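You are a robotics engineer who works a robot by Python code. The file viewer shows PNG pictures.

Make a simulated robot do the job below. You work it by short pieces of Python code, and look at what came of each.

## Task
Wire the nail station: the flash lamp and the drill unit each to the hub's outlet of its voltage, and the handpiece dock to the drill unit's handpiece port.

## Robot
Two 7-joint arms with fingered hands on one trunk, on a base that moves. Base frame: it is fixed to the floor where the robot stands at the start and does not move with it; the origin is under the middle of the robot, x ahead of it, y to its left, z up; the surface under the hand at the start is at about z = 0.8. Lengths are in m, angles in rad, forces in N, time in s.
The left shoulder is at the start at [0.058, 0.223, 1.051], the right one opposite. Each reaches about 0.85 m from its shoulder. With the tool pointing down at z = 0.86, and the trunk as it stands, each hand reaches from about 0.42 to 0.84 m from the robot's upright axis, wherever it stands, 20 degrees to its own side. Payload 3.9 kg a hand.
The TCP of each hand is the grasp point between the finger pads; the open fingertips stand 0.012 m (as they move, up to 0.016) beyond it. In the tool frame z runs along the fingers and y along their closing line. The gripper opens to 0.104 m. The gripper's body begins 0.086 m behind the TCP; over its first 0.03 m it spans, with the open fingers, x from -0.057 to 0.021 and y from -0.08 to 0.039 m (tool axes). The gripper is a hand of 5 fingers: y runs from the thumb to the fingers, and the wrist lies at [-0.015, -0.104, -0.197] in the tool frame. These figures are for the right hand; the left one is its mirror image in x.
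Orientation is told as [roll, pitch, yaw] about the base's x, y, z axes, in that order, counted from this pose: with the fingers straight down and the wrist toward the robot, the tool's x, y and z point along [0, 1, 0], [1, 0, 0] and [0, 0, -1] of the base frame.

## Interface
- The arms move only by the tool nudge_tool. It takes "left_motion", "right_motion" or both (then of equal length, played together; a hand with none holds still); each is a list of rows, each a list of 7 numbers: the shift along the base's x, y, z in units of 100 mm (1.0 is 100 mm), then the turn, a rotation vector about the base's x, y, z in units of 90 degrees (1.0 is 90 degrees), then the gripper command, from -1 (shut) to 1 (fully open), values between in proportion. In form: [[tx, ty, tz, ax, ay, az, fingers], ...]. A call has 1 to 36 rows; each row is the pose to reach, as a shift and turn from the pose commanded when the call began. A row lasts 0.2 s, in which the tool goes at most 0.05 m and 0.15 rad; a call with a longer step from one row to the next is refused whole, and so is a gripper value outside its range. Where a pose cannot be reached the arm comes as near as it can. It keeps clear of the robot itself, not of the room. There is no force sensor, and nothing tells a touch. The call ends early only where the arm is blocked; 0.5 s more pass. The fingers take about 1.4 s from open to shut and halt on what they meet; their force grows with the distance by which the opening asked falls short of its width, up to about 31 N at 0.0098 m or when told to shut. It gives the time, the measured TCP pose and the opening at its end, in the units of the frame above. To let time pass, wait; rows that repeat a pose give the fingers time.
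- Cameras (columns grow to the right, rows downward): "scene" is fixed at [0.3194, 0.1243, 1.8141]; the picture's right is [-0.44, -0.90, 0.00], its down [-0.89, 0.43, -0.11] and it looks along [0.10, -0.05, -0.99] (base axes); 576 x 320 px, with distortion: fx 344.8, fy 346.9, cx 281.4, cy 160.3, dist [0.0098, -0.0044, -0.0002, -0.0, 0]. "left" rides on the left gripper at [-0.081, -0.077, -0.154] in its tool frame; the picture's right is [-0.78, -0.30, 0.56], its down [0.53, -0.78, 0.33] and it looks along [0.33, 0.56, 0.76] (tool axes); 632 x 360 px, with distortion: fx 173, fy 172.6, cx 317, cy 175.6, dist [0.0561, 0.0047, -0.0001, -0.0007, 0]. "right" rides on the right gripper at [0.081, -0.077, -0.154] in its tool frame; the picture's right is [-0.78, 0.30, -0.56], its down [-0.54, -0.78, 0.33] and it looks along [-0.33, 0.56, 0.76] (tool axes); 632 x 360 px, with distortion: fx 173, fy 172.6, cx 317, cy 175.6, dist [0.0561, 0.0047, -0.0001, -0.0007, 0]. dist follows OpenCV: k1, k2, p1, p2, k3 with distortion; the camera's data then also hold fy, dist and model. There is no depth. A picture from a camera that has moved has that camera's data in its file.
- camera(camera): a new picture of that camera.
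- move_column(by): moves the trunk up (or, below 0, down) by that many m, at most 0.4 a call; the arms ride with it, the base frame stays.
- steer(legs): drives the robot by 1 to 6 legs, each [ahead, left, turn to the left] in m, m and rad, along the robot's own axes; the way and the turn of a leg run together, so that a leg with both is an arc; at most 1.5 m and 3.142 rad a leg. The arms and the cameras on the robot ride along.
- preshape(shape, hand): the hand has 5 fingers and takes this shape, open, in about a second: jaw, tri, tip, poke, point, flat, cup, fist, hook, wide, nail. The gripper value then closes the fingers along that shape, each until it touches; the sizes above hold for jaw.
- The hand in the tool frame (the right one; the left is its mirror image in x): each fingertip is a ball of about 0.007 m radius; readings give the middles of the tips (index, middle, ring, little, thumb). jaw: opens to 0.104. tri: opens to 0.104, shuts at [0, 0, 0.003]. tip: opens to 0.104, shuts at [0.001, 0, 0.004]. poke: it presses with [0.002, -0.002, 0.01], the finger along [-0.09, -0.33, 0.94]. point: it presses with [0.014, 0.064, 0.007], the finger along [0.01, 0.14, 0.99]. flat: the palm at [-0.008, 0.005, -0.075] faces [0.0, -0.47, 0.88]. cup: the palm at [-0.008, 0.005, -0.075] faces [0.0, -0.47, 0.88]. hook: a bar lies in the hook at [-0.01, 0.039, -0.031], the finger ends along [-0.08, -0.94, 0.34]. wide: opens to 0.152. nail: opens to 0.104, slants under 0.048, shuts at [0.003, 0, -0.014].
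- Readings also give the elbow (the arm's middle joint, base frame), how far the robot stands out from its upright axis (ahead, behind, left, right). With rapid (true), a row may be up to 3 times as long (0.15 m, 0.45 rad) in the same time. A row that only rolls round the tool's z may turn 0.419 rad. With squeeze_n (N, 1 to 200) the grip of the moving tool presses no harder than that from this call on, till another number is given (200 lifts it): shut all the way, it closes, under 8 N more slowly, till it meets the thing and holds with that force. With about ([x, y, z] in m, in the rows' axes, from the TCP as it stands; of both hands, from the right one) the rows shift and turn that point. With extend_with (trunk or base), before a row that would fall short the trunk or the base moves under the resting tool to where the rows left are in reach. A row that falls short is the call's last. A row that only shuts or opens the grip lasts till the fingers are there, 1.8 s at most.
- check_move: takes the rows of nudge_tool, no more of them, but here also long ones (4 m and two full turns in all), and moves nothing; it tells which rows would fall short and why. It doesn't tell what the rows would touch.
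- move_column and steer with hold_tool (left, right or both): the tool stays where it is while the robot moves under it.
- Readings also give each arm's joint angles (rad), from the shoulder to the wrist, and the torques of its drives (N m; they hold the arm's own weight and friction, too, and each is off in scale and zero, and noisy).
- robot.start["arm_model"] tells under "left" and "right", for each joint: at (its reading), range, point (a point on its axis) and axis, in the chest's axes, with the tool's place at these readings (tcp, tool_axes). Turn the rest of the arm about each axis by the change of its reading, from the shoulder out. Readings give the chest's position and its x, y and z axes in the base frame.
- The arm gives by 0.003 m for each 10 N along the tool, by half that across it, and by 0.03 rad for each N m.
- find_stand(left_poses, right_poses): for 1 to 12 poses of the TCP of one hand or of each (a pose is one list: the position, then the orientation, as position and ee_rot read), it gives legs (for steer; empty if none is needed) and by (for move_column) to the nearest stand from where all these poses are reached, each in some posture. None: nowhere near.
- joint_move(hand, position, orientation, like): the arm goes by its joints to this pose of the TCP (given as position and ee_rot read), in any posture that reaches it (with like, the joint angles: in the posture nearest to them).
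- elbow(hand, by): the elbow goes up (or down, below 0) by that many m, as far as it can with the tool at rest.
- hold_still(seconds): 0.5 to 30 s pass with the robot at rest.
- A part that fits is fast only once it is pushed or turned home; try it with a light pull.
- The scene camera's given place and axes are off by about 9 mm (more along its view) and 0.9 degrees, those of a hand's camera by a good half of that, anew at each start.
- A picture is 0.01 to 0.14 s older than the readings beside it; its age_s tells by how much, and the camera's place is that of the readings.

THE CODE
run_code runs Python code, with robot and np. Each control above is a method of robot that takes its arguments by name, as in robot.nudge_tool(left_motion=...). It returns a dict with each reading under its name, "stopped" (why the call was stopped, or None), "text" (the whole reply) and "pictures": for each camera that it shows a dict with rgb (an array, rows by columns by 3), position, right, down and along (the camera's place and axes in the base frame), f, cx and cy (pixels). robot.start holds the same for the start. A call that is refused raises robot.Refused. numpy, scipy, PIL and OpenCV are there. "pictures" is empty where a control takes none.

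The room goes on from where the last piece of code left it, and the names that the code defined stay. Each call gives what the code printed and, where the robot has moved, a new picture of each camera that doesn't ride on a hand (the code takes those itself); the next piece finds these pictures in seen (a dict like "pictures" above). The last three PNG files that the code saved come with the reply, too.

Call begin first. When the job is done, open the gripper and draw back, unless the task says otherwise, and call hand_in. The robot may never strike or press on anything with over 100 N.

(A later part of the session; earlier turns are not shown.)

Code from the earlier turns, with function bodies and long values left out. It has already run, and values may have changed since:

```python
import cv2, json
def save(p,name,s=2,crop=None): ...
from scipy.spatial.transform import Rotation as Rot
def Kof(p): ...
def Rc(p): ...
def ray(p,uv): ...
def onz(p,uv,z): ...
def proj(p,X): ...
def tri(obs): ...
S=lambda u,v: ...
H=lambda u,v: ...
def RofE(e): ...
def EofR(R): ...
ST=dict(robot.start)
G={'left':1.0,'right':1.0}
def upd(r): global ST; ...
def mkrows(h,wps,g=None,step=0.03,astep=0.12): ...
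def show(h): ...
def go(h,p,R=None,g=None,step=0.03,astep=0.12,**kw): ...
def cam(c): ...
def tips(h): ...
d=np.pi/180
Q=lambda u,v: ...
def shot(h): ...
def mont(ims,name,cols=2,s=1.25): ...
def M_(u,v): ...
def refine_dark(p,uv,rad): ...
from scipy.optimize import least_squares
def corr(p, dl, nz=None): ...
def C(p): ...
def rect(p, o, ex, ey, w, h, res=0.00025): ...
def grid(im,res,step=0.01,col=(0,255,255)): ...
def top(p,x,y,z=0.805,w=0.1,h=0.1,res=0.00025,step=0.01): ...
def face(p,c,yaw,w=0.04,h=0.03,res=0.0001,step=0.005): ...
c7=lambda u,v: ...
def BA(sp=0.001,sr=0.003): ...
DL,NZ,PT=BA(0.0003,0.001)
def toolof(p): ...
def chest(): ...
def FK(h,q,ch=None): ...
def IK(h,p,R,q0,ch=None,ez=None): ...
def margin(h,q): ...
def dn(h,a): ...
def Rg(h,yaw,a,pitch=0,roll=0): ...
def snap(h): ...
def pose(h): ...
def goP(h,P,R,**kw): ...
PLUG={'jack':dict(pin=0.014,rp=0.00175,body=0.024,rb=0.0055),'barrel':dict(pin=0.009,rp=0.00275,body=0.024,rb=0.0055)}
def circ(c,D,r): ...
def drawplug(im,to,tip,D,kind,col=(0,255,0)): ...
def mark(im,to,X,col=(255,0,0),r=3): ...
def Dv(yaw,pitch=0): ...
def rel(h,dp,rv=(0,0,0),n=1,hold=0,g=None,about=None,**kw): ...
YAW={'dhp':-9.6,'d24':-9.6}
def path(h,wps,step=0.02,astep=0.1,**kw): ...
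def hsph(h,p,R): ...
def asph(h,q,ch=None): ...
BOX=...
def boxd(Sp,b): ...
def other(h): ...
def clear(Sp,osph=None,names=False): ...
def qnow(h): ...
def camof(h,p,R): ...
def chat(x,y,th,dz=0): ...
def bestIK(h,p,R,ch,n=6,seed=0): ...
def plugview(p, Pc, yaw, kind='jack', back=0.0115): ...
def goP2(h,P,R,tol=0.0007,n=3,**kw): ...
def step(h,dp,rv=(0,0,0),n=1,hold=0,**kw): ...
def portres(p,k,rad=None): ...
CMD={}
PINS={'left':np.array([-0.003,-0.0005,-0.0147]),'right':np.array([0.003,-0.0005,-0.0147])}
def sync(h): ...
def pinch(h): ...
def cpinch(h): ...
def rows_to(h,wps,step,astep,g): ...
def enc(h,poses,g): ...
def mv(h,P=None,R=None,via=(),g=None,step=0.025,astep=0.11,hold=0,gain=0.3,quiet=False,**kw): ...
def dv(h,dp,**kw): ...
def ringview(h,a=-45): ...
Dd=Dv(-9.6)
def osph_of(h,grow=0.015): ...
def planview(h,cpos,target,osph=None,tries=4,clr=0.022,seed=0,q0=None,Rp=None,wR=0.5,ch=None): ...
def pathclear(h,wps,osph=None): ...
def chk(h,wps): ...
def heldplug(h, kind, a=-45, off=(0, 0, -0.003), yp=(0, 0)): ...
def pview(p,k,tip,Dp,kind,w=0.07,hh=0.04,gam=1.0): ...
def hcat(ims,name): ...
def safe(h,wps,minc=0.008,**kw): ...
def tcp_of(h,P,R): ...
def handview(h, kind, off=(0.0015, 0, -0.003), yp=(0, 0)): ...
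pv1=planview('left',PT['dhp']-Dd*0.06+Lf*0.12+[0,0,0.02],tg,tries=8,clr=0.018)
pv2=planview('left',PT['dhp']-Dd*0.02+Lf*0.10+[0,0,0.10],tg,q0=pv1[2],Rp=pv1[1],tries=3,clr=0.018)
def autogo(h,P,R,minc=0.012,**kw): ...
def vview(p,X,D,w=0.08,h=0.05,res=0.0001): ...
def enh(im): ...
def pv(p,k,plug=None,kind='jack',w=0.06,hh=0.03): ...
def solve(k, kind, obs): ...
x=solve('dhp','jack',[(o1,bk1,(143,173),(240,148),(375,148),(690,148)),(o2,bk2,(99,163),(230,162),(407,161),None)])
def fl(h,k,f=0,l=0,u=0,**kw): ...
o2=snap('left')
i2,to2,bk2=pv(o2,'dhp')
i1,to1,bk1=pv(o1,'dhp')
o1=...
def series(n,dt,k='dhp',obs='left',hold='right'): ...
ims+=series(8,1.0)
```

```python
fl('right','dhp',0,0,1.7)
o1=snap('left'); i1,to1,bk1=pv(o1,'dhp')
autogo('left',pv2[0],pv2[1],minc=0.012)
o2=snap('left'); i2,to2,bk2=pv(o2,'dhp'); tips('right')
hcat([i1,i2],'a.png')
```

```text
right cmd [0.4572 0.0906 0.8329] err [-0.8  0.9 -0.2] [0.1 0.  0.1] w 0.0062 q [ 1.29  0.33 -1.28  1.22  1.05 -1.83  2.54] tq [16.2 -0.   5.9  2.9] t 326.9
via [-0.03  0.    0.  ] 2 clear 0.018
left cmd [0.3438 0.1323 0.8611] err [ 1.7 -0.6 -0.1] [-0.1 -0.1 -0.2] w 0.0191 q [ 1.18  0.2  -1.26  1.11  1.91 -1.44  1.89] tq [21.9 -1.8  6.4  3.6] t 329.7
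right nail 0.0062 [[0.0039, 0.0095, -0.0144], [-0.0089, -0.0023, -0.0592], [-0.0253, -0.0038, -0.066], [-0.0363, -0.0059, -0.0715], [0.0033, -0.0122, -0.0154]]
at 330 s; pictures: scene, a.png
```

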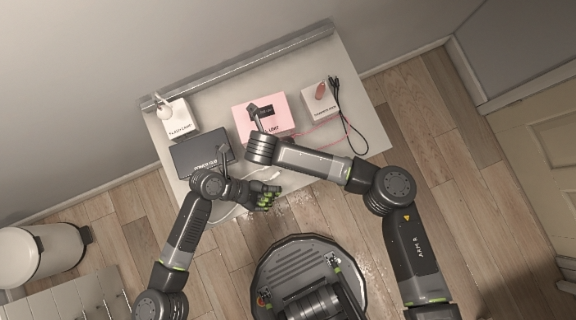

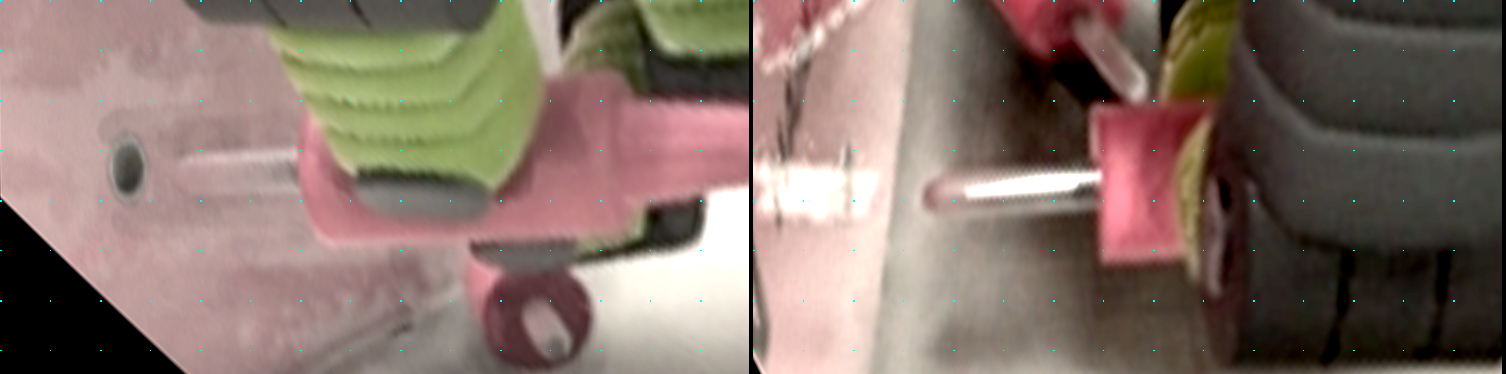

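```python
x=solve('dhp','jack',[(o1,bk1,(127,168),(175,179),(315,170),(605,154)),(o2,bk2,(96,178),(170,196),(344,184),None)])
def align(h,k,x,standoff,frac=1.0):
    D=Dv(YAW[k]); L=np.cross([0,0,1],D); tip=PT[k]+(D*x[0]+L*x[1]+np.array([0,0,x[2]]))/1000
    Dp=Dv(YAW[k]+x[3],x[4]); ax=np.cross(Dp,D); Rr=Rot.from_rotvec(ax/np.linalg.norm(ax)*np.arccos(min(1,Dp@D))*frac).as_matrix()
    arm=-Dp*ARM  # pinch relative to the tip
    newP=cpinch(h)+(PT[k]-D*standoff/1000-tip)+(Rr@arm-arm)
    return mv(h,newP,Rr@CMD[h][1],gain=0,step=0.003,astep=0.04,hold=1)
ARM=0.0255
align('right','dhp',x,2.0,0.7)
ims=[]
def look(k,obs='left',s=0.66):
    o=snap(obs); return cv2.resize(pv(o,k)[0],None,fx=s,fy=s,interpolation=cv2.INTER_AREA)
ims.append(look('dhp'))
for i in range(2):
    fl('right','dhp',2.5); ims.append(look('dhp'))
hcat(ims,'a.png'); tips('right')
```

```text
tip fwd/left/up mm [-5.86  1.54 -0.63] yaw,pitch [ 4.  -2.1] res 0.12
right cmd [0.4609 0.0897 0.8328] err [-0.2 -0.8 -0.6] [ 0.1  0.2 -0.2] w 0.0063 q [ 1.28  0.32 -1.27  1.21  1.03 -1.83  2.59] tq [16.3 -0.5  6.   2.7] t 330.7
right cmd [0.4633 0.0893 0.8328] err [-0.6 -0.8  0.2] [ 0.2  0.1 -0.1] w 0.0063 q [ 1.28  0.32 -1.27  1.2   1.03 -1.82  2.58] tq [16.4 -0.4  5.6  2.6] t 331.4
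right cmd [0.4658 0.0889 0.8328] err [-0.4 -0.4  0.1] [ 0.2  0.2 -0.2] w 0.0063 q [ 1.29  0.32 -1.27  1.18  1.03 -1.82  2.58] tq [17.  -0.4  5.8  2.4] t 331.8
right nail 0.0063 [[0.0039, 0.0095, -0.0144], [-0.0089, -0.0023, -0.0592], [-0.0253, -0.0038, -0.066], [-0.0363, -0.0059, -0.0715], [0.0033, -0.0122, -0.0154]]
at 332 s; pictures: scene, a.png
```

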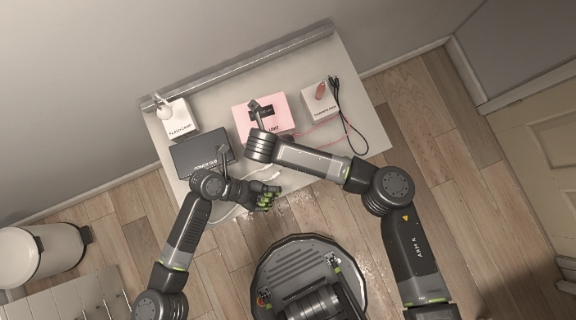

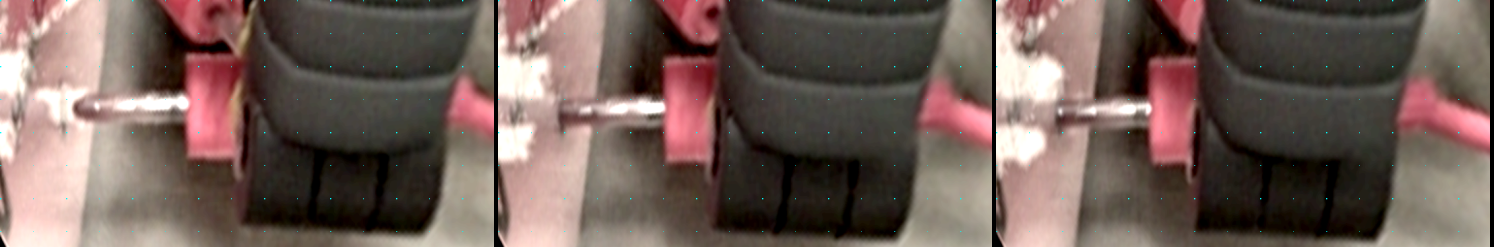

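```python
ims=[]
for i,f in enumerate((3,3,3,2)):
    fl('right','dhp',f,squeeze_n=12 if i>0 else 7); ims.append(look('dhp',s=0.5)); tips('right')
hcat(ims,'a.png')
```

```text
right cmd [0.4688 0.0884 0.8328] err [-0.8 -1.   0.6] [ 0.2  0.2 -0.1] w 0.0063 q [ 1.29  0.31 -1.27  1.17  1.03 -1.82  2.57] tq [16.9 -0.   6.   2.1] t 332.5
right nail 0.0063 [[0.0039, 0.0095, -0.0144], [-0.0089, -0.0023, -0.0592], [-0.0253, -0.0038, -0.066], [-0.0363, -0.0059, -0.0715], [0.0023, -0.0132, -0.0151]]
right cmd [0.4717 0.0879 0.8328] err [-1.4 -0.6 -0. ] [ 0.2  0.1 -0.1] w 0.0061 q [ 1.29  0.31 -1.27  1.16  1.03 -1.81  2.56] tq [18.2 -0.2  6.4  2.1] t 333.2
right nail 0.0061 [[0.006, 0.0088, -0.0142], [-0.0089, -0.0023, -0.0592], [-0.0253, -0.0038, -0.066], [-0.0363, -0.0059, -0.0715], [0.003, -0.0115, -0.0148]]
right cmd [0.4747 0.0874 0.8328] err [-2.8 -0.6 -0.2] [ 0.2  0.3 -0.2] w 0.0061 q [ 1.3   0.3  -1.27  1.14  1.03 -1.81  2.55] tq [19.5 -0.3  6.7  2.1] t 333.7
right nail 0.0061 [[0.006, 0.0088, -0.0142], [-0.0089, -0.0023, -0.0592], [-0.0253, -0.0038, -0.066], [-0.0363, -0.0059, -0.0715], [0.003, -0.0115, -0.0148]]
right cmd [0.4767 0.087  0.8328] err [-2.8  1.  -1.2] [ 0.2  0.1 -0.3] w 0.0061 q [ 1.3   0.29 -1.27  1.13  1.03 -1.81  2.54] tq [20.   0.   6.7  1.7] t 334.2
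right nail 0.0061 [[0.006, 0.0088, -0.0142], [-0.0089, -0.0023, -0.0592], [-0.0253, -0.0038, -0.066], [-0.0363, -0.0059, -0.0715], [0.0022, -0.0126, -0.0151]]
at 334 s; pictures: scene, a.png
```

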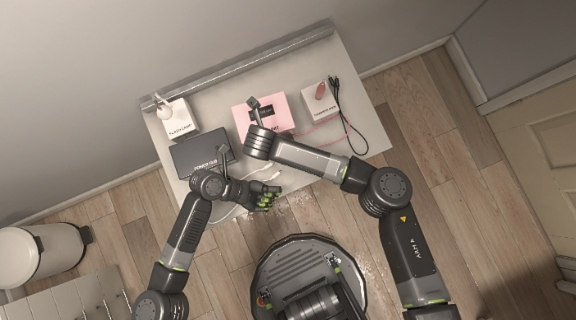

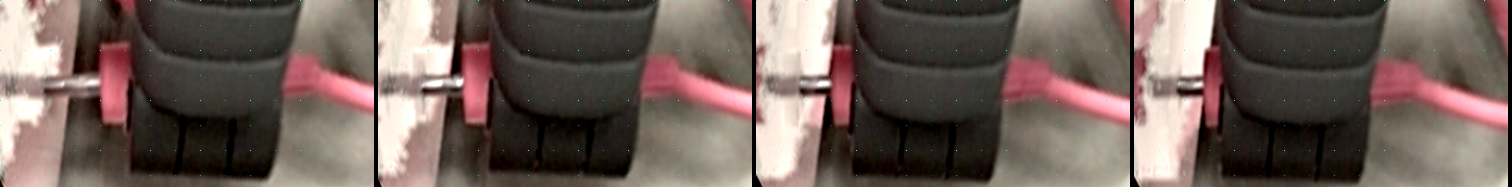

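```python
ims=[]
for i,f in enumerate((1.5,1.5,1.5,1.5)):
    fl('right','dhp',f,squeeze_n=22); ims.append(look('dhp',s=0.5)); tips('right')
hcat(ims,'a.png')
```

```text
right cmd [0.4781 0.0868 0.8328] err [-2.1  1.5 -0.9] [ 0.1  0.1 -0.2] w 0.0051 q [ 1.3   0.29 -1.27  1.11  1.02 -1.8   2.54] tq [18.5  1.5  6.2  2. ] t 335.0
right nail 0.0051 [[0.0039, 0.0079, -0.0129], [-0.0089, -0.0023, -0.0592], [-0.0253, -0.0038, -0.066], [-0.0363, -0.0059, -0.0715], [0.0022, -0.0109, -0.0156]]
right cmd [0.4796 0.0865 0.8328] err [-3.3  1.8 -0.7] [ 0.1  0.1 -0.2] w 0.0052 q [ 1.3   0.29 -1.27  1.11  1.02 -1.8   2.54] tq [19.   0.9  6.4  1.6] t 335.5
right nail 0.0052 [[0.0039, 0.0079, -0.0129], [-0.0089, -0.0023, -0.0592], [-0.0253, -0.0038, -0.066], [-0.0363, -0.0059, -0.0715], [0.0022, -0.0109, -0.0156]]
right cmd [0.4811 0.0863 0.8328] err [-2.6 -0.   0.5] [ 0.  -0.1 -0.2] w 0.0052 q [ 1.31  0.29 -1.3   1.1   1.04 -1.78  2.54] tq [18.7  1.5  5.9  1.7] t 336.1
right nail 0.0052 [[0.0039, 0.0079, -0.0129], [-0.0089, -0.0023, -0.0592], [-0.0253, -0.0038, -0.066], [-0.0363, -0.0059, -0.0715], [0.0022, -0.0109, -0.0156]]
right cmd [0.4826 0.086  0.8328] err [-2.9  0.2  0.2] [ 0.1  0.  -0.3] w 0.0052 q [ 1.32  0.29 -1.3   1.09  1.04 -1.78  2.53] tq [19.   0.9  6.3  1.9] t 336.6
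right nail 0.0052 [[0.0039, 0.0079, -0.0129], [-0.0089, -0.0023, -0.0592], [-0.0253, -0.0038, -0.066], [-0.0363, -0.0059, -0.0715], [0.0022, -0.0109, -0.0156]]
at 337 s; pictures: scene, a.png
```

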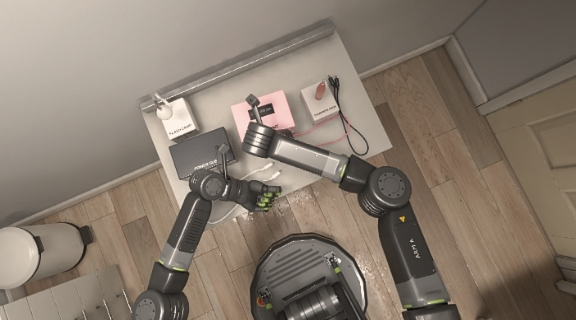

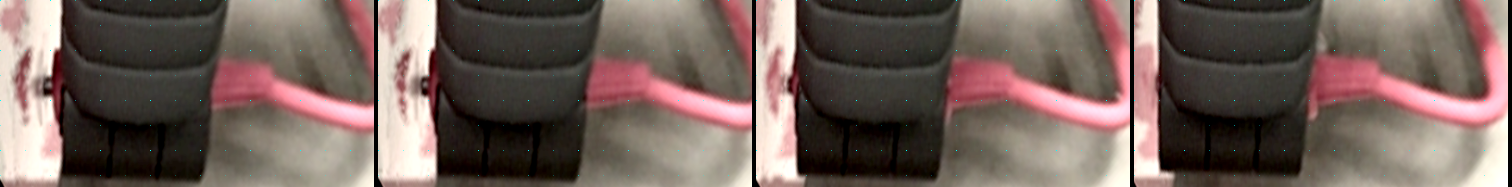

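```python
fl('right','dhp',-3.0)
mv('right',g=-0.6,gain=0)
N_=CMD['right'][1]@dn('right',90)[1]
dv('right',-Dd*0.004+N_*0.035,step=0.01)
o2=snap('left'); i2,to2,bk2=pv(o2,'dhp')
autogo('left',pv1[0],pv1[1],minc=0.012)
o1=snap('left'); i1,to1,bk1=pv(o1,'dhp')
print(to1(PT['dhp']),to2(PT['dhp']),portres(o1,'d24'))
hcat([i1,i2],'a.png')
```

```text
right cmd [0.4796 0.0865 0.8328] err [ 0.1 -0.8  0.9] [ 0.2 -0.1 -0.2] w 0.0052 q [ 1.31  0.29 -1.29  1.1   1.04 -1.78  2.54] tq [16.7  1.   5.7  2.4] t 337.1
right cmd [0.4796 0.0865 0.8328] err [-0.  -1.3  0.4] [ 0.1 -0.  -0.2] w 0.0221 q [ 1.31  0.29 -1.3   1.1   1.04 -1.78  2.54] tq [16.6 -0.2  5.4  2.2] t 338.7
right cmd [0.4721 0.0745 0.8653] err [ 1.3 -1.9 -0.2] [ 0.1  0.  -0.2] w 0.0215 q [ 1.34  0.35 -1.26  1.2   1.07 -1.86  2.55] tq [16.7  0.2  5.9  2.4] t 339.9
via [-0.03  0.    0.  ] 2 clear 0.017
left cmd [0.3315 0.0878 0.8815] err [-0.1  1.7  0.7] [ 0.1 -0.2  0. ] w 0.0191 q [ 0.73  0.25 -0.98  1.33  2.16 -0.97  1.87] tq [17.5 -2.   5.   5.8] t 342.7
[[141.1041 187.    ]] [[ 98.9005 187.    ]] None
at 343 s; pictures: scene, a.png
```

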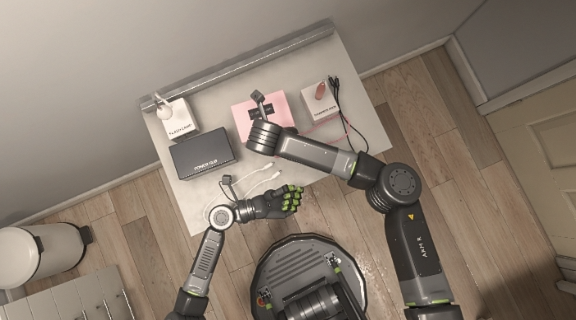

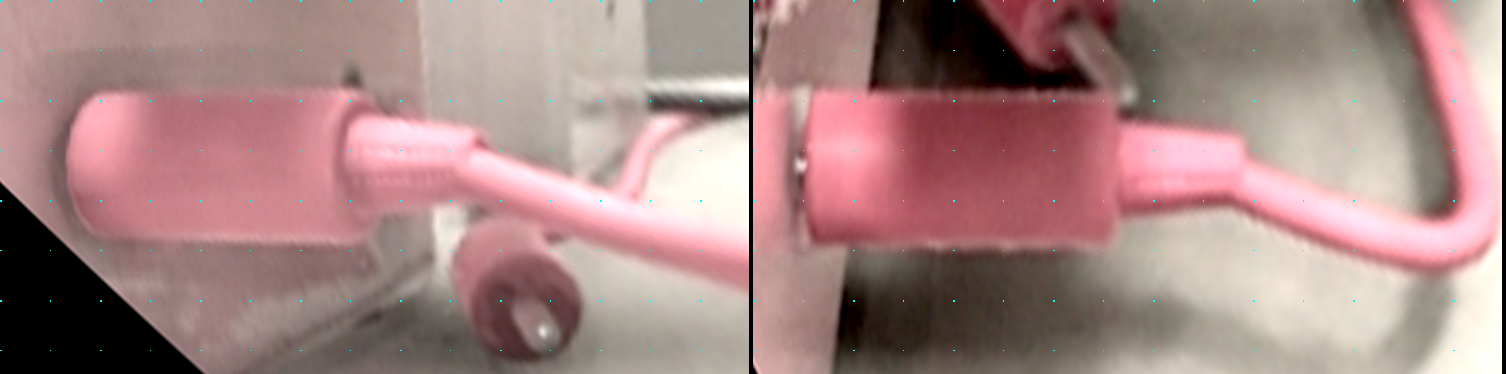

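```python
for k in ('dhp','d24','dpe'): PT[k]=PT[k]+Dd*0.0044
autogo('left',pv2[0],pv2[1],minc=0.012)
Pg=PT['dhp']-Dd*0.0195+N_*0.002
mv('right',Pg+N_*0.02,gain=0.3); mv('right',Pg,step=0.01,gain=0)
ims=[look('dhp',s=0.5)]
mv('right',g=-1,squeeze_n=15,gain=0); ims.append(look('dhp',s=0.5)); tips('right')
for f in (2,1.5):
    fl('right','dhp',f); ims.append(look('dhp',s=0.5))
hcat(ims,'a.png'); hcat([look('dhp',s=1)],'b.png')
```

```text
via [-0.03  0.    0.  ] 2 clear 0.018
left cmd [0.3438 0.1323 0.8611] err [-0.5 -0.6 -0.3] [-0.2 -0.1 -0.2] w 0.0191 q [ 1.18  0.21 -1.26  1.13  1.91 -1.43  1.9 ] tq [21.8 -1.5  6.5  3.6] t 345.6
right cmd [0.4716 0.0815 0.8494] err [ 1.3 -1.1 -0.4] [ 0.1  0.1 -0.1] w 0.0215 q [ 1.32  0.32 -1.27  1.17  1.05 -1.84  2.56] tq [15.9 -0.1  5.5  2.9] t 346.3
right cmd [0.4736 0.0888 0.8309] err [1.1 0.5 0.2] [ 0.   0.  -0.1] w 0.0215 q [ 1.3   0.29 -1.28  1.13  1.03 -1.8   2.55] tq [16.1 -0.4  5.4  2.8] t 347.1
right cmd [0.4736 0.0888 0.8309] err [ 0.8  0.6 -0.3] [ 0.1  0.  -0.1] w 0.0072 q [ 1.3   0.29 -1.28  1.13  1.03 -1.8   2.55] tq [17.4 -0.4  6.   3. ] t 348.6
right nail 0.0072 [[0.0035, 0.0092, -0.0131], [-0.009, -0.0037, -0.0533], [-0.0254, -0.0069, -0.0611], [-0.0357, -0.0069, -0.067], [0.0029, -0.0121, -0.0156]]
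right cmd [0.4756 0.0884 0.8309] err [-0.8  0.8  0. ] [ 0.1  0.  -0.1] w 0.0069 q [ 1.3   0.29 -1.28  1.13  1.03 -1.8   2.55] tq [18.  -0.3  6.   2.6] t 349.4
right cmd [0.4771 0.0882 0.8309] err [-2.3  1.3 -0.4] [ 0.   0.2 -0.1] w 0.0069 q [ 1.3   0.29 -1.28  1.12  1.03 -1.8   2.54] tq [18.8 -0.4  6.2  2.1] t 349.9
at 350 s; pictures: scene, a.png, b.png
```

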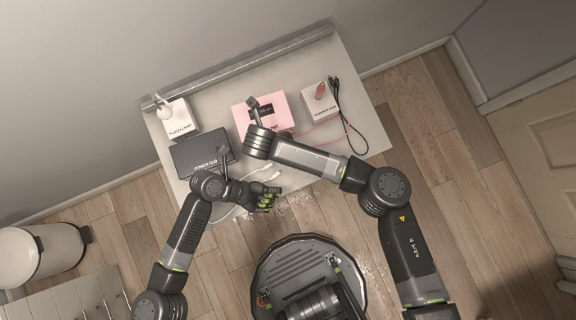

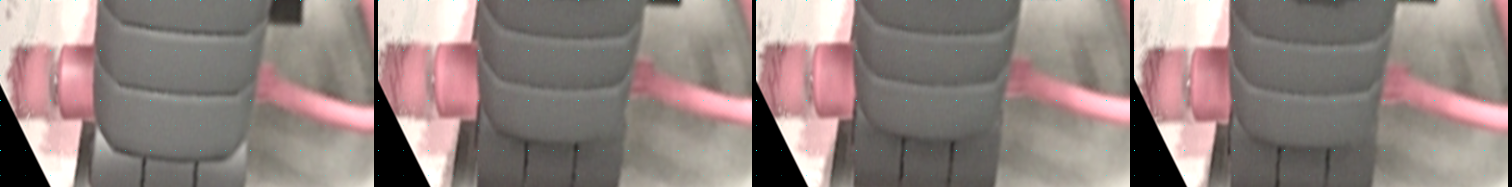

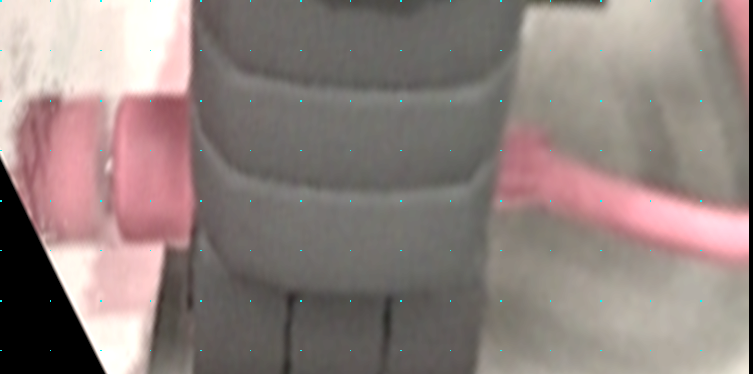

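```python
def gapview(k,obs='left'):
    p=snap(obs); D=Dv(YAW[k]); im=vview(p,PT[k]-D*0.002,D,0.018,0.018,0.00006)[0]; im=enh(im); im[150,::10]=(0,255,255); im[::10,150]=(0,255,255); return im
ims=[gapview('dhp')]
for f in (1.5,1.5,-4,-2.5):
    fl('right','dhp',f); ims.append(gapview('dhp'))
hcat(ims,'a.png')
```

```text
right cmd [0.4786 0.0879 0.8309] err [-2.4  0.4 -0.9] [ 0.1  0.2 -0.1] w 0.0068 q [ 1.3   0.29 -1.28  1.11  1.03 -1.8   2.54] tq [19.4 -0.1  6.6  1.8] t 350.5
right cmd [0.4801 0.0877 0.8309] err [-3.6  0.6 -1.7] [ 0.1  0.2 -0.1] w 0.007 q [ 1.3   0.28 -1.28  1.1   1.03 -1.8   2.53] tq [19.9  0.3  6.6  1.7] t 351.0
right cmd [0.4761 0.0883 0.8309] err [ 0.6 -0.3 -0.4] [ 0.1  0.  -0.1] w 0.007 q [ 1.3   0.29 -1.27  1.12  1.03 -1.8   2.54] tq [16.6 -0.2  6.   3.2] t 351.7
right cmd [0.4736 0.0888 0.8309] err [3.2 0.4 0.3] [ 0.2 -0.1 -0.1] w 0.007 q [ 1.3   0.29 -1.27  1.13  1.03 -1.8   2.55] tq [15.4 -0.8  5.7  3.9] t 352.2
at 352 s; pictures: scene, a.png
```

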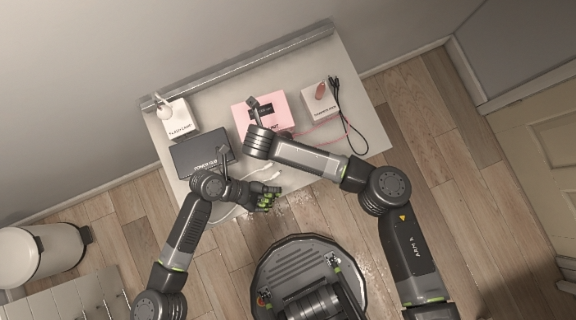

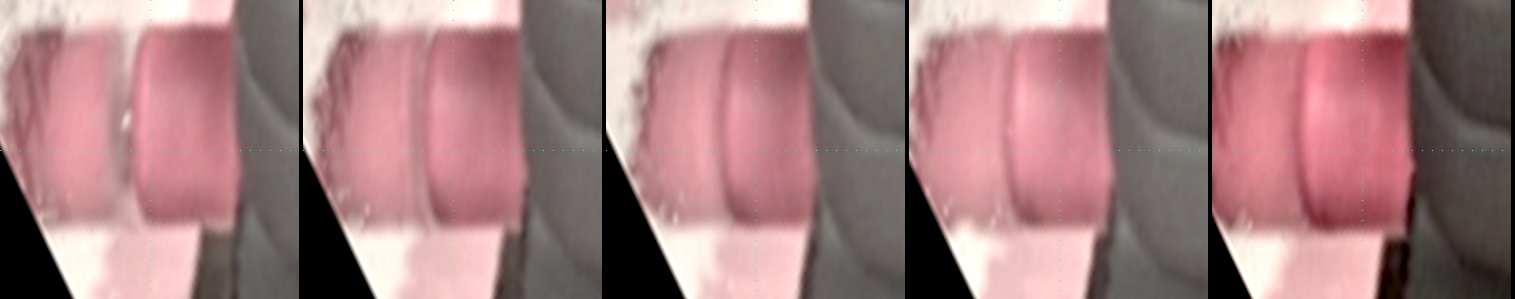

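```python
fl('right','dhp',3.0)
mv('right',g=-0.6,gain=0)
dv('right',-Dd*0.006+N_*0.05,step=0.015)
BOX['drill']=([0.547,0.077,0.845],[0.053,0.076,0.046],-9.6)
LREST=(np.array([0.38,0.45,1.0]),RofE([0,-20*d,-20*d]))
autogo('left',*LREST,minc=0.014)
autogo('right',np.array([0.40,-0.09,0.92]),Rg('right',90,90))
a=snap('right'); s_=cam('scene')
hcat([top(a,0.47,-0.06,z=0.803,w=0.42,h=0.3,res=0.0005,step=0.02),a['rgb']],'a.png')
```

```text
right cmd [0.4766 0.0883 0.8309] err [ 0.3 -0.3 -0.7] [0.1 0.1 0. ] w 0.0069 q [ 1.3   0.29 -1.27  1.12  1.03 -1.8   2.54] tq [16.9 -0.8  5.4  2.6] t 352.7
right cmd [0.4766 0.0883 0.8309] err [ 0.6 -0.  -0.5] [ 0.1  0.  -0. ] w 0.0208 q [ 1.3   0.29 -1.27  1.12  1.03 -1.8   2.54] tq [16.3 -0.2  5.5  2.8] t 354.3
right cmd [0.4655 0.0712 0.8772] err [-0.8  0.  -0.7] [ 0.1  0.1 -0. ] w 0.0208 q [ 1.35  0.37 -1.25  1.24  1.09 -1.89  2.57] tq [16.5  0.   6.   2.1] t 355.5
via [0. 0. 0.] 0 clear 0.023
left cmd [0.38 0.45 1.  ] err [ 0.   1.3 -0.4] [0.  0.4 0.1] w 0.0191 q [ 1.43  1.27 -1.35  2.21  0.87 -0.84  0.83] tq [13.2  0.4  8.3  1.1] t 360.9
via [-0.03  0.    0.  ] 1 clear 0.026
right cmd [ 0.4  -0.09  0.92] err [-1.5 -0.4  1.5] [-0.   0.2  0.1] w 0.0208 q [ 1.42  1.2  -1.43  1.95  1.   -1.09  0.87] tq [9.9 1.6 7.4 1. ] t 365.3
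at 365 s; pictures: scene, a.png
```

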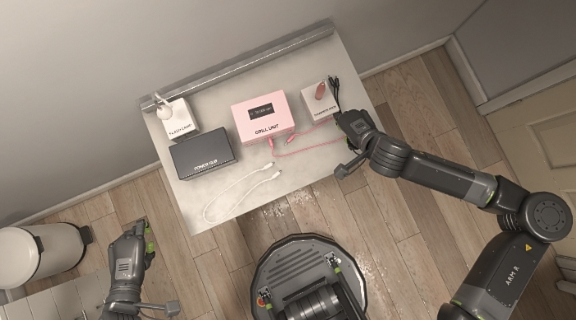

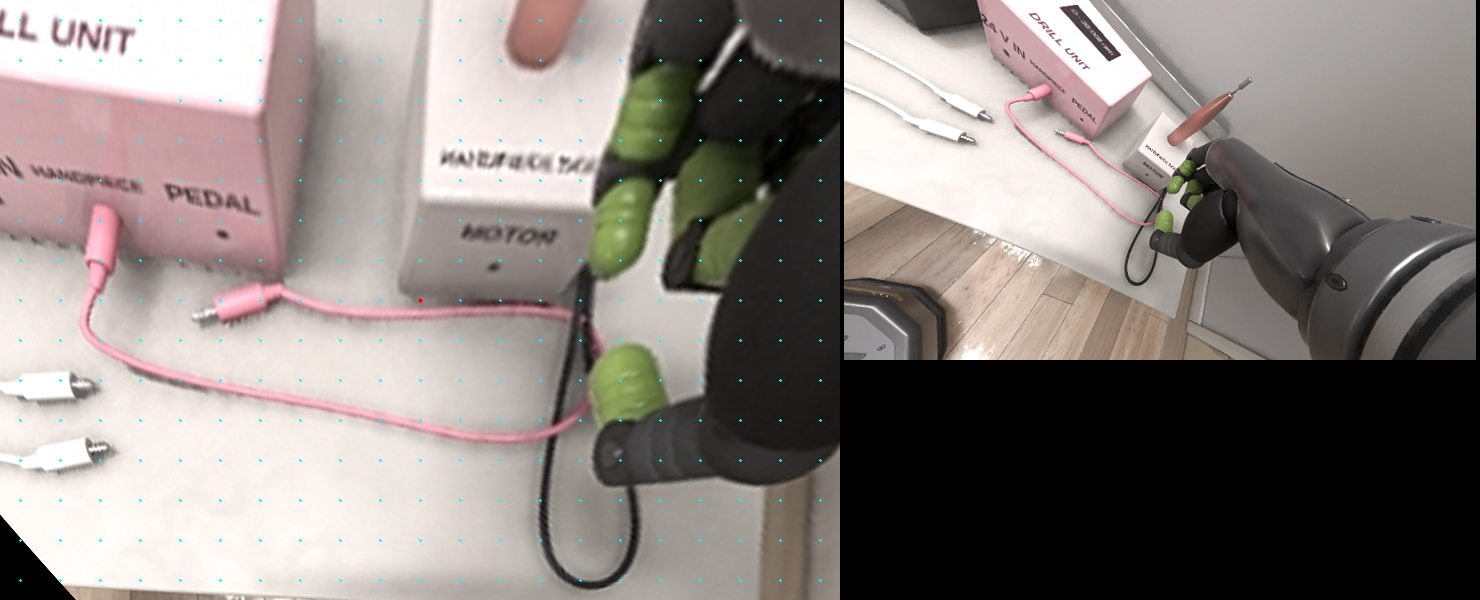

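```python
NAILP={k:v.copy() for k,v in PINS.items()}
dv('right',[-0.03,0.03,0.03])
upd(robot.preshape(shape='point',hand='right')); G['right']=1; tips('right')
PINS['right']=np.array(ST['right_fingertips'][0]); print(PINS['right'])
R_=RofE([0,0,0])
assert chk('right',[([0.44,-0.015,0.92],R_),([0.484,-0.015,0.81],R_),([0.43,-0.03,0.81],R_)])
mv('right',[0.445,-0.015,0.87],R_,via=[([0.44,-0.015,0.92],R_)])
mv('right',[0.483,-0.015,0.825],R_,step=0.012)
a=snap('right'); hcat([a['rgb'],top(a,0.46,0.0,z=0.803,w=0.16,h=0.12,res=0.00033,step=0.01)],'a.png')
```

```text
right cmd [ 0.3696 -0.0601  0.9504] err [-1.   2.7 -0.8] [ 0.  -0.1 -0.1] w 0.0208 q [ 1.47  1.2  -1.39  2.1   1.   -1.23  0.98] tq [9.7 1.  7.1 0.5] t 366.5
right point 0.0957 [[0.0141, 0.0636, -0.0009], [-0.0094, -0.0079, -0.0529], [-0.0249, -0.01, -0.0596], [-0.0373, -0.0104, -0.0605], [0.0178, 0.0336, -0.0281]]
[ 0.0141  0.0636 -0.0009]
every row is in reach
right cmd [ 0.445 -0.015  0.87 ] err [-0.7 -0.5 -0.8] [0.1 0.  0. ] w 0.0957 q [ 1.34  1.08 -1.47  2.05  0.81 -1.16  1.11] tq [9.7 2.7 7.1 2.1] t 369.6
right cmd [ 0.483 -0.015  0.825] err [-0.4  0.8  0.4] [-0.1  0.2 -0. ] w 0.0957 q [ 1.31  0.98 -1.52  1.86  0.76 -1.04  1.09] tq [11.   3.   7.3  2. ] t 371.1
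at 371 s; pictures: scene, a.png
```

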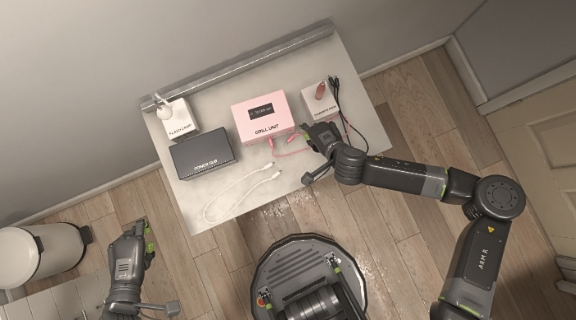

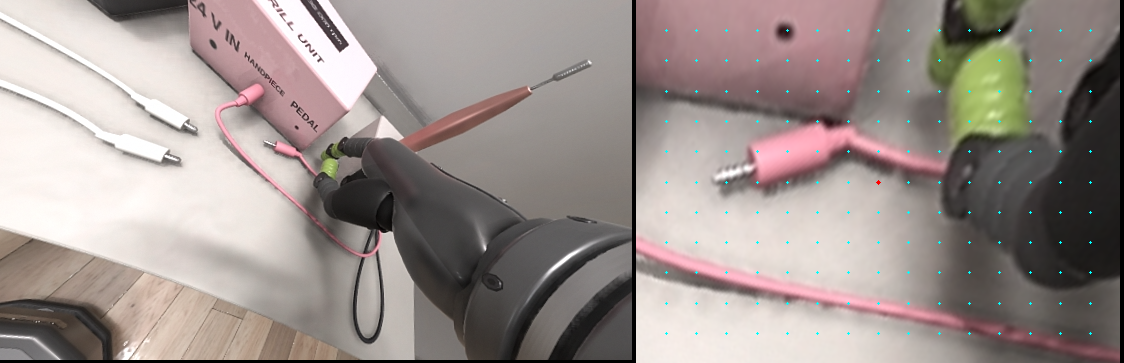

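```python
mv('right',[0.482,-0.012,0.809],step=0.005,gain=0)
mv('right',[0.482,-0.012,0.807],step=0.005,gain=0,hold=1); tips('right')
mv('right',[0.462,-0.014,0.807],step=0.005,gain=0); a=snap('right'); ims=[top(a,0.44,0.0,z=0.803,w=0.16,h=0.12,res=0.00033,step=0.01)]
mv('right',[0.425,-0.035,0.807],step=0.006,gain=0); tips('right')
dv('right',[-0.01,-0.01,0.05])
a=snap('right'); hcat(ims+[top(a,0.44,0.0,z=0.803,w=0.16,h=0.12,res=0.00033,step=0.01),a['rgb'][:,100:480]],'a.png')
```

```text
right cmd [ 0.482 -0.012  0.809] err [ 0.1  0.5 -0.4] [ 0.  -0.1  0. ] w 0.0957 q [ 1.27  0.97 -1.52  1.84  0.72 -1.02  1.11] tq [11.2  2.3  7.1  2.2] t 372.3
right cmd [ 0.482 -0.012  0.807] err [-0.9  1.5  0.5] [ 0.1 -0.   0.1] w 0.0957 q [ 1.27  0.96 -1.52  1.84  0.71 -1.02  1.12] tq [10.9  3.2  6.9  2.3] t 373.0
right point 0.0957 [[0.0147, 0.0636, -0.0002], [-0.0092, -0.007, -0.0575], [-0.0244, -0.0091, -0.0634], [-0.037, -0.0088, -0.0674], [0.0184, 0.0307, -0.0275]]
right cmd [ 0.462 -0.014  0.807] err [-0.1 -0.   1. ] [-0.1 -0.1  0. ] w 0.0957 q [ 1.25  1.01 -1.52  1.92  0.68 -1.04  1.15] tq [10.3  3.4  7.   2.5] t 374.5
right cmd [ 0.425 -0.035  0.807] err [-0.2 -0.3 -0.2] [-0.   0.   0.1] w 0.0 q [ 1.25  1.14 -1.56  2.04  0.65 -1.02  1.18] tq [9.2 3.8 6.8 2.4] t 377.5
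right point 0.0 [[0.0143, 0.063, -0.0004], [-0.0092, -0.007, -0.0575], [-0.0244, -0.0091, -0.0634], [-0.037, -0.0088, -0.0674], [0.0184, 0.0307, -0.0275]]
right cmd [ 0.415 -0.045  0.857] err [0.9 0.2 0.8] [ 0.1 -0.1 -0. ] w 0.0 q [ 1.32  1.21 -1.5   2.13  0.78 -1.09  1.11] tq [8.6 2.5 7.  1.5] t 378.6
at 379 s; pictures: scene, a.png
```

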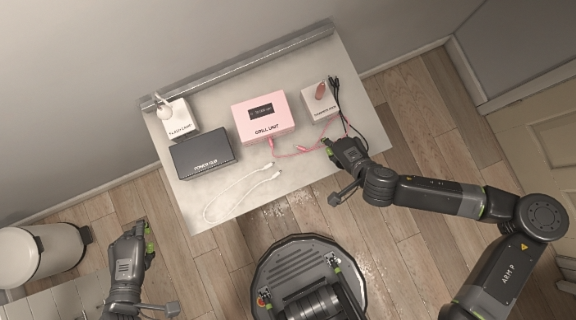

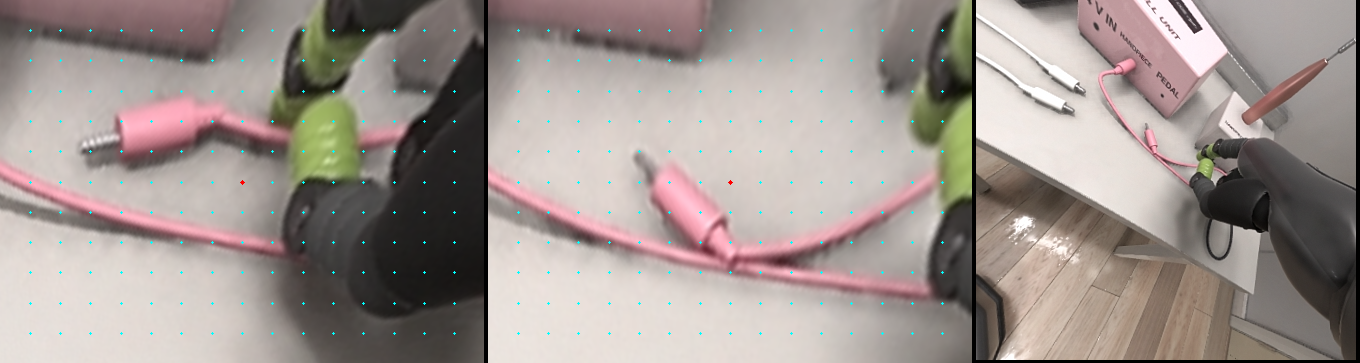

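```python
mv('right',[0.437,0.049,0.83],via=[([0.43,0.04,0.857],None)])
mv('right',[0.437,0.049,0.807],step=0.006,gain=0)
mv('right',[0.378,0.042,0.807],step=0.008,gain=0)
dv('right',[0,-0.02,0.09])
upd(robot.preshape(shape='nail',hand='right')); G['right']=1; PINS['right']=NAILP['right'].copy()
mv('right',g=-0.58)
safe('right',[([0.43,0.012,0.86],Rg('right',45,90))])
a=snap('right'); hcat([plugview(a,np.array([0.4345,0.015,0.805]),45),top(a,0.43,0.02,z=0.803,w=0.16,h=0.12,res=0.00033,step=0.01),a['rgb'][:,100:480]],'a.png')
```

```text
right cmd [0.437 0.049 0.83 ] err [ 1.2  0.3 -0.5] [0.1 0.  0.1] w 0.0 q [ 1.27  0.9  -1.51  2.04  0.65 -1.24  1.28] tq [10.8  2.6  6.8  2.6] t 380.5
right cmd [0.437 0.049 0.807] err [ 0.  -0.3 -0.1] [ 0.  -0.1  0.1] w 0.0 q [ 1.24  0.89 -1.55  2.01  0.59 -1.19  1.31] tq [10.3  2.8  6.5  2.7] t 381.6
right cmd [0.378 0.042 0.807] err [-0.6  1.2  0.5] [-0.  -0.   0.1] w 0.0 q [ 1.18  1.   -1.56  2.22  0.5  -1.27  1.4 ] tq [8.6 3.3 5.6 3. ] t 383.7
right cmd [0.378 0.022 0.897] err [ 1.1 -1.  -0.6] [0.  0.  0.1] w 0.0 q [ 1.36  1.1  -1.44  2.32  0.79 -1.36  1.28] tq [9.2 1.5 6.4 1.5] t 385.1
right cmd [0.3143 0.0105 0.9107] err [ 1.2 -0.7 -0.1] [0.  0.  0.1] w 0.0211 q [ 1.37  1.1  -1.44  2.32  0.79 -1.36  1.28] tq [9.  1.9 6.4 1.6] t 388.1
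path clearance {'drill': (0.021, 1), 'dock': (0.027, 1)}
every row is in reach
right cmd [0.43  0.012 0.86 ] err [ 0.2  1.8 -0.5] [-0.1 -0.2 -0.2] w 0.0215 q [ 1.32  0.65 -1.45  1.75  0.69 -1.73  1.83] tq [13.3  0.7  6.6  1.9] t 390.6
at 391 s; pictures: scene, a.png
```

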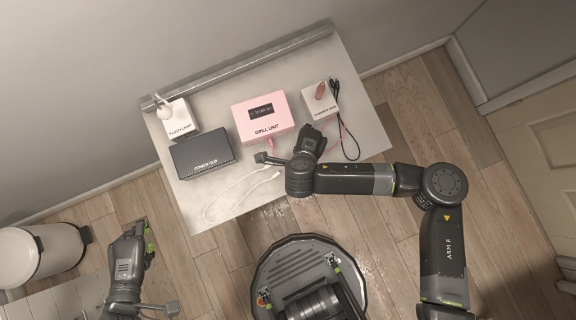

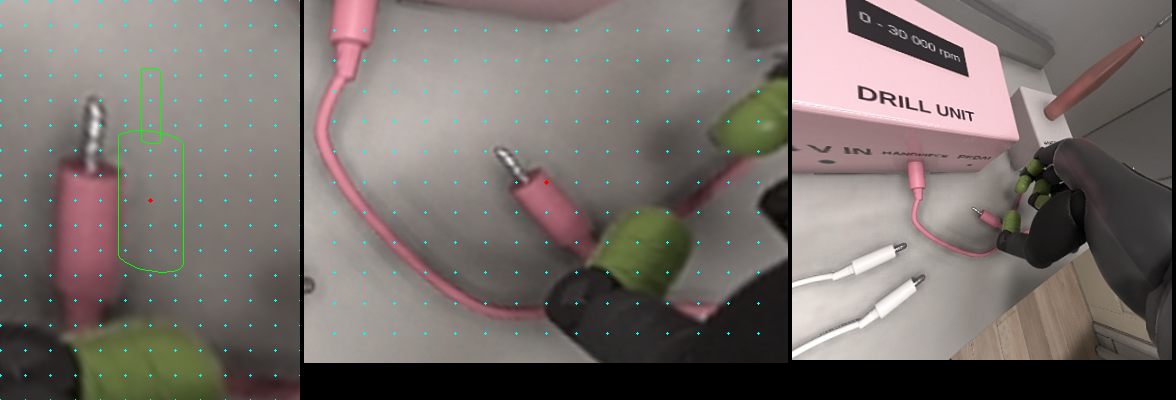

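```python
def frompv(Pc,yaw,u,v):
    D=Dv(yaw); return np.array(Pc)+np.cross(D,[0,0,1])*(u-150)*0.0002-D*(v-200)*0.0002
def handview(h,kind,off=(0.004,0,-0.003),yp=(0,0)):
    p=snap(h); tp,R=p['T']; dt,nt=dn(h,90); D=R@dt;N=R@nt;L=np.cross(N,D); P0=tp+R@PINS[h]; g=PLUG[kind]
    c=P0+D*off[0]+L*off[1]+N*off[2]
    im,to,bk,_=vview(p,P0+D*0.008,D,0.055,0.034,0.00014); drawplug(im,to,c+D*(g['pin']+g['body']/2),D,kind)
    cv2.putText(im,f"t{ST['t']:.0f} w{ST[h+'_grip_width']*1000:.1f}",(2,14),0,0.5,(255,255,0),1); return im
def pick(h,Pk,yaw,kind,zt=0.8065,lift=0.012):
    Rk=Rg(h,yaw,90); Pk=np.array([Pk[0],Pk[1],0])
    mv(h,Pk+[0,0,0.835],Rk,quiet=True); mv(h,Pk+[0,0,0.822],Rk,quiet=True); mv(h,Pk+[0,0,0.812],Rk)
    mv(h,Pk+[0,0,zt],Rk,gain=0,hold=1,step=0.003); tips(h)
    ims=[handview(h,kind)]
    mv(h,g=-1,squeeze_n=5,gain=0,quiet=True); ims.append(handview(h,kind))
    dv(h,[0,0,lift],step=0.006,gain=0); tips(h); ims.append(handview(h,kind))
    hcat(ims,'a.png')
Pk=frompv([0.4345,0.015,0.805],45,87,249); print(Pk)
pick('right',Pk,42,'jack')
```

```text
[0.4187 0.017  0.805 ]
right cmd [0.4187 0.017  0.812 ] err [ 1.2 -0.  -1. ] [-0.2  0.2  0.1] w 0.0215 q [ 1.25  0.62 -1.5   1.71  0.63 -1.7   1.93] tq [13.2  1.   6.4  2.2] t 393.4
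right cmd [0.4187 0.017  0.8065] err [-0.5  0.2  2.6] [ 0.1 -0.  -0. ] w 0.0219 q [ 1.24  0.62 -1.5   1.71  0.62 -1.69  1.93] tq [12.2  1.7  6.   2.3] t 394.6
right nail 0.0219 [[0.002, 0.0176, -0.0137], [-0.0089, -0.0039, -0.0463], [-0.0248, -0.0072, -0.0546], [-0.0373, -0.0079, -0.0621], [0.0036, -0.0187, -0.0147]]
right cmd [0.4187 0.017  0.8185] err [-0.9  0.6  1.9] [0.3 0.1 0.1] w 0.0064 q [ 1.25  0.63 -1.48  1.73  0.64 -1.71  1.92] tq [13.6  1.1  6.6  2.4] t 396.6
right nail 0.0064 [[0.0041, 0.0091, -0.0136], [-0.0087, -0.0037, -0.0559], [-0.0251, -0.007, -0.0635], [-0.0373, -0.0065, -0.0687], [0.0032, -0.013, -0.0151]]
at 397 s; pictures: scene, a.png
```

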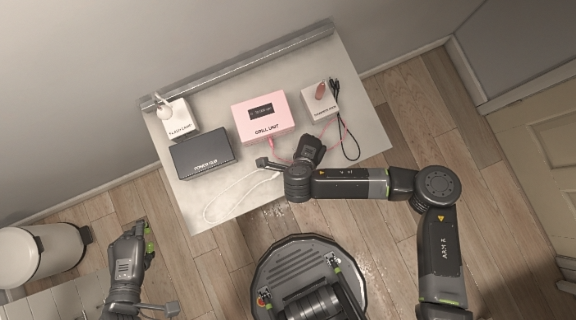

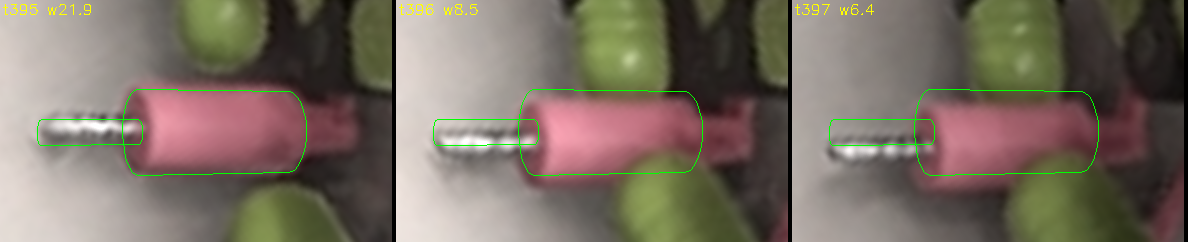

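```python
YAW['dock']=-3.5; Dk=Dv(-3.5); ARM=0.030
Rk=Rg('right',-3.5,90,roll=6)
wps=[([0.415,0.01,0.84],None),([0.412,-0.03,0.84],Rg('right',10,90)),(PT['dock']-Dk*0.056+[0,0,0.006],Rk),(PT['dock']-Dk*0.042+[0,0,0.004],Rk)]
pathclear('right',wps+[(PT['dock']-Dk*0.016+[0,0,0.004],Rk)]); assert chk('right',wps+[(PT['dock']-Dk*0.01+[0,0,0.004],Rk)])
mv('right',*wps[2],via=wps[:2],step=0.012,squeeze_n=8); tips('right'); ims=[handview('right','jack')]
mv('right',*wps[3],step=0.008); ims.append(handview('right','jack')); hcat(ims,'a.png')
tg=PT['dock']-Dk*0.015; Lf=np.cross([0,0,1],Dk)
qa=np.array([0.73,0.25,-0.98,1.33,2.16,-0.97,1.87])
pvA,pvB=pv1,pv2
pv1=planview('left',PT['dock']-Dk*0.04+Lf*0.13+[0,0,0.025],tg,tries=5,clr=0.018,q0=qa)
pv2=planview('left',PT['dock']-Dk*0.02+Lf*0.11+[0,0,0.10],tg,q0=pv1[2],Rp=pv1[1],tries=3,clr=0.018)
```

```text
path clearance {'table': (0.005, 0), 'handpiece': (0.021, 8), 'dock': (-0.002, 2)}
every row is in reach
right cmd [ 0.4138 -0.0834  0.8352] err [-0.6  0.3  2.8] [ 0.  -0.1 -0.1] w 0.0056 q [ 1.35  0.71 -1.48  1.51  1.   -1.87  2.4 ] tq [14.1  2.   6.3  2. ] t 399.7
right nail 0.0056 [[0.0041, 0.0091, -0.0136], [-0.009, -0.0017, -0.0579], [-0.0254, -0.0039, -0.0644], [-0.0375, -0.0046, -0.07], [0.0032, -0.013, -0.0151]]
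right cmd [ 0.4277 -0.0843  0.8332] err [-0.7  0.   0.9] [ 0.  -0.1  0. ] w 0.0056 q [ 1.35  0.68 -1.48  1.44  0.99 -1.85  2.36] tq [14.6  2.1  6.3  1.8] t 400.6
view cost 0.104 q [ 1.09 -0.14 -1.46  0.82  2.52 -0.96  1.72] tcp [ 0.3031 -0.0713  0.8758] e [ 145.   61. -141.] cam [0.4331 0.0518 0.8572] clear {'table': (0.018, 4), 'drill': (0.019, 8), 'other': (0.018, 2)}
view cost 0.253 q [ 1.29 -0.15 -1.57  0.86  2.18 -1.05  1.83] tcp [ 0.311  -0.0485  0.8597] e [ 74.  86. 137.] cam [0.4521 0.0404 0.9274] clear {'table': (0.018, 1), 'other': (0.018, 7)}
at 401 s; pictures: scene, a.png
```

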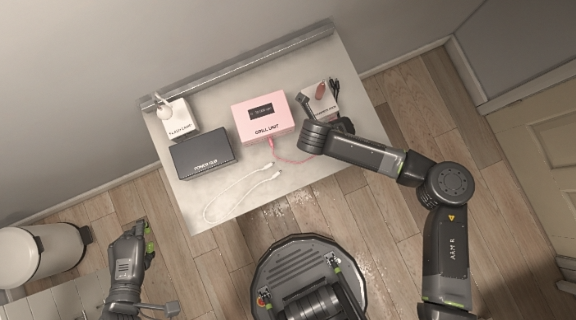

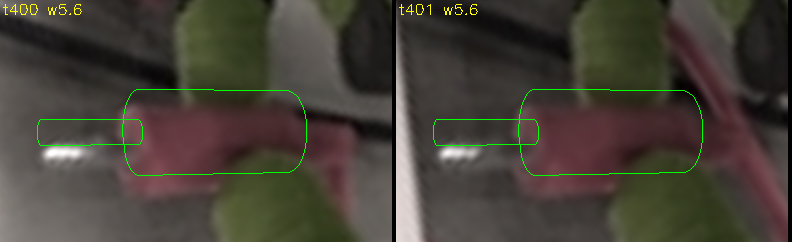

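```python
BOX['plugA']=([0.468,0.091,0.824],[0.027,0.008,0.012],-9.6)
pv1=planview('left',PT['dock']-Dk*0.04+Lf*0.125+[0,0,0.03],tg,tries=1,clr=0.016,q0=pv1[2],Rp=pv1[1])
def two(k,obs='left',first=1,**kw):
    global o1,o2,bk1,bk2,to1,to2
    res={}
    for j in ((1,2) if first==1 else (2,1)):
        pvj=pv1 if j==1 else pv2
        if np.linalg.norm(cpinch(obs)-pvj[0])>0.006 or np.linalg.norm(Rot.from_matrix(CMD[obs][1]@pvj[1].T).as_rotvec())>0.03:
            autogo(obs,pvj[0],pvj[1],minc=0.011,quiet=True)
        o=snap(obs); res[j]=(o,)+pv(o,k,**kw)
    o1,i1,to1,bk1=res[1]; o2,i2,to2,bk2=res[2]
    print('port expected',to1(PT[k]).round(),to2(PT[k]).round()); hcat([i1,i2],'a.png'); tips(other(obs))
two('dock'); hcat([o1['rgb'],o2['rgb']],'b.png')
```

```text
view cost 0.132 q [ 1.14 -0.15 -1.54  0.84  2.51 -0.91  1.73] tcp [ 0.3002 -0.0772  0.869 ] e [ 144.   66. -143.] cam [0.4325 0.0448 0.8668] clear {'table': (0.016, 4), 'drill': (0.018, 8), 'plugA': (0.016, 8), 'other': (0.019, 2)}
via [0. 0. 0.] 0 clear 0.015
via [-0.03  0.    0.  ] 0 clear 0.017
port expected [[110. 187.]] [[100. 187.]]
right nail 0.0056 [[0.0041, 0.0091, -0.0136], [-0.009, -0.0017, -0.0579], [-0.0254, -0.0039, -0.0644], [-0.0375, -0.0046, -0.07], [0.0032, -0.013, -0.0151]]
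at 408 s; pictures: scene, a.png, b.png
```

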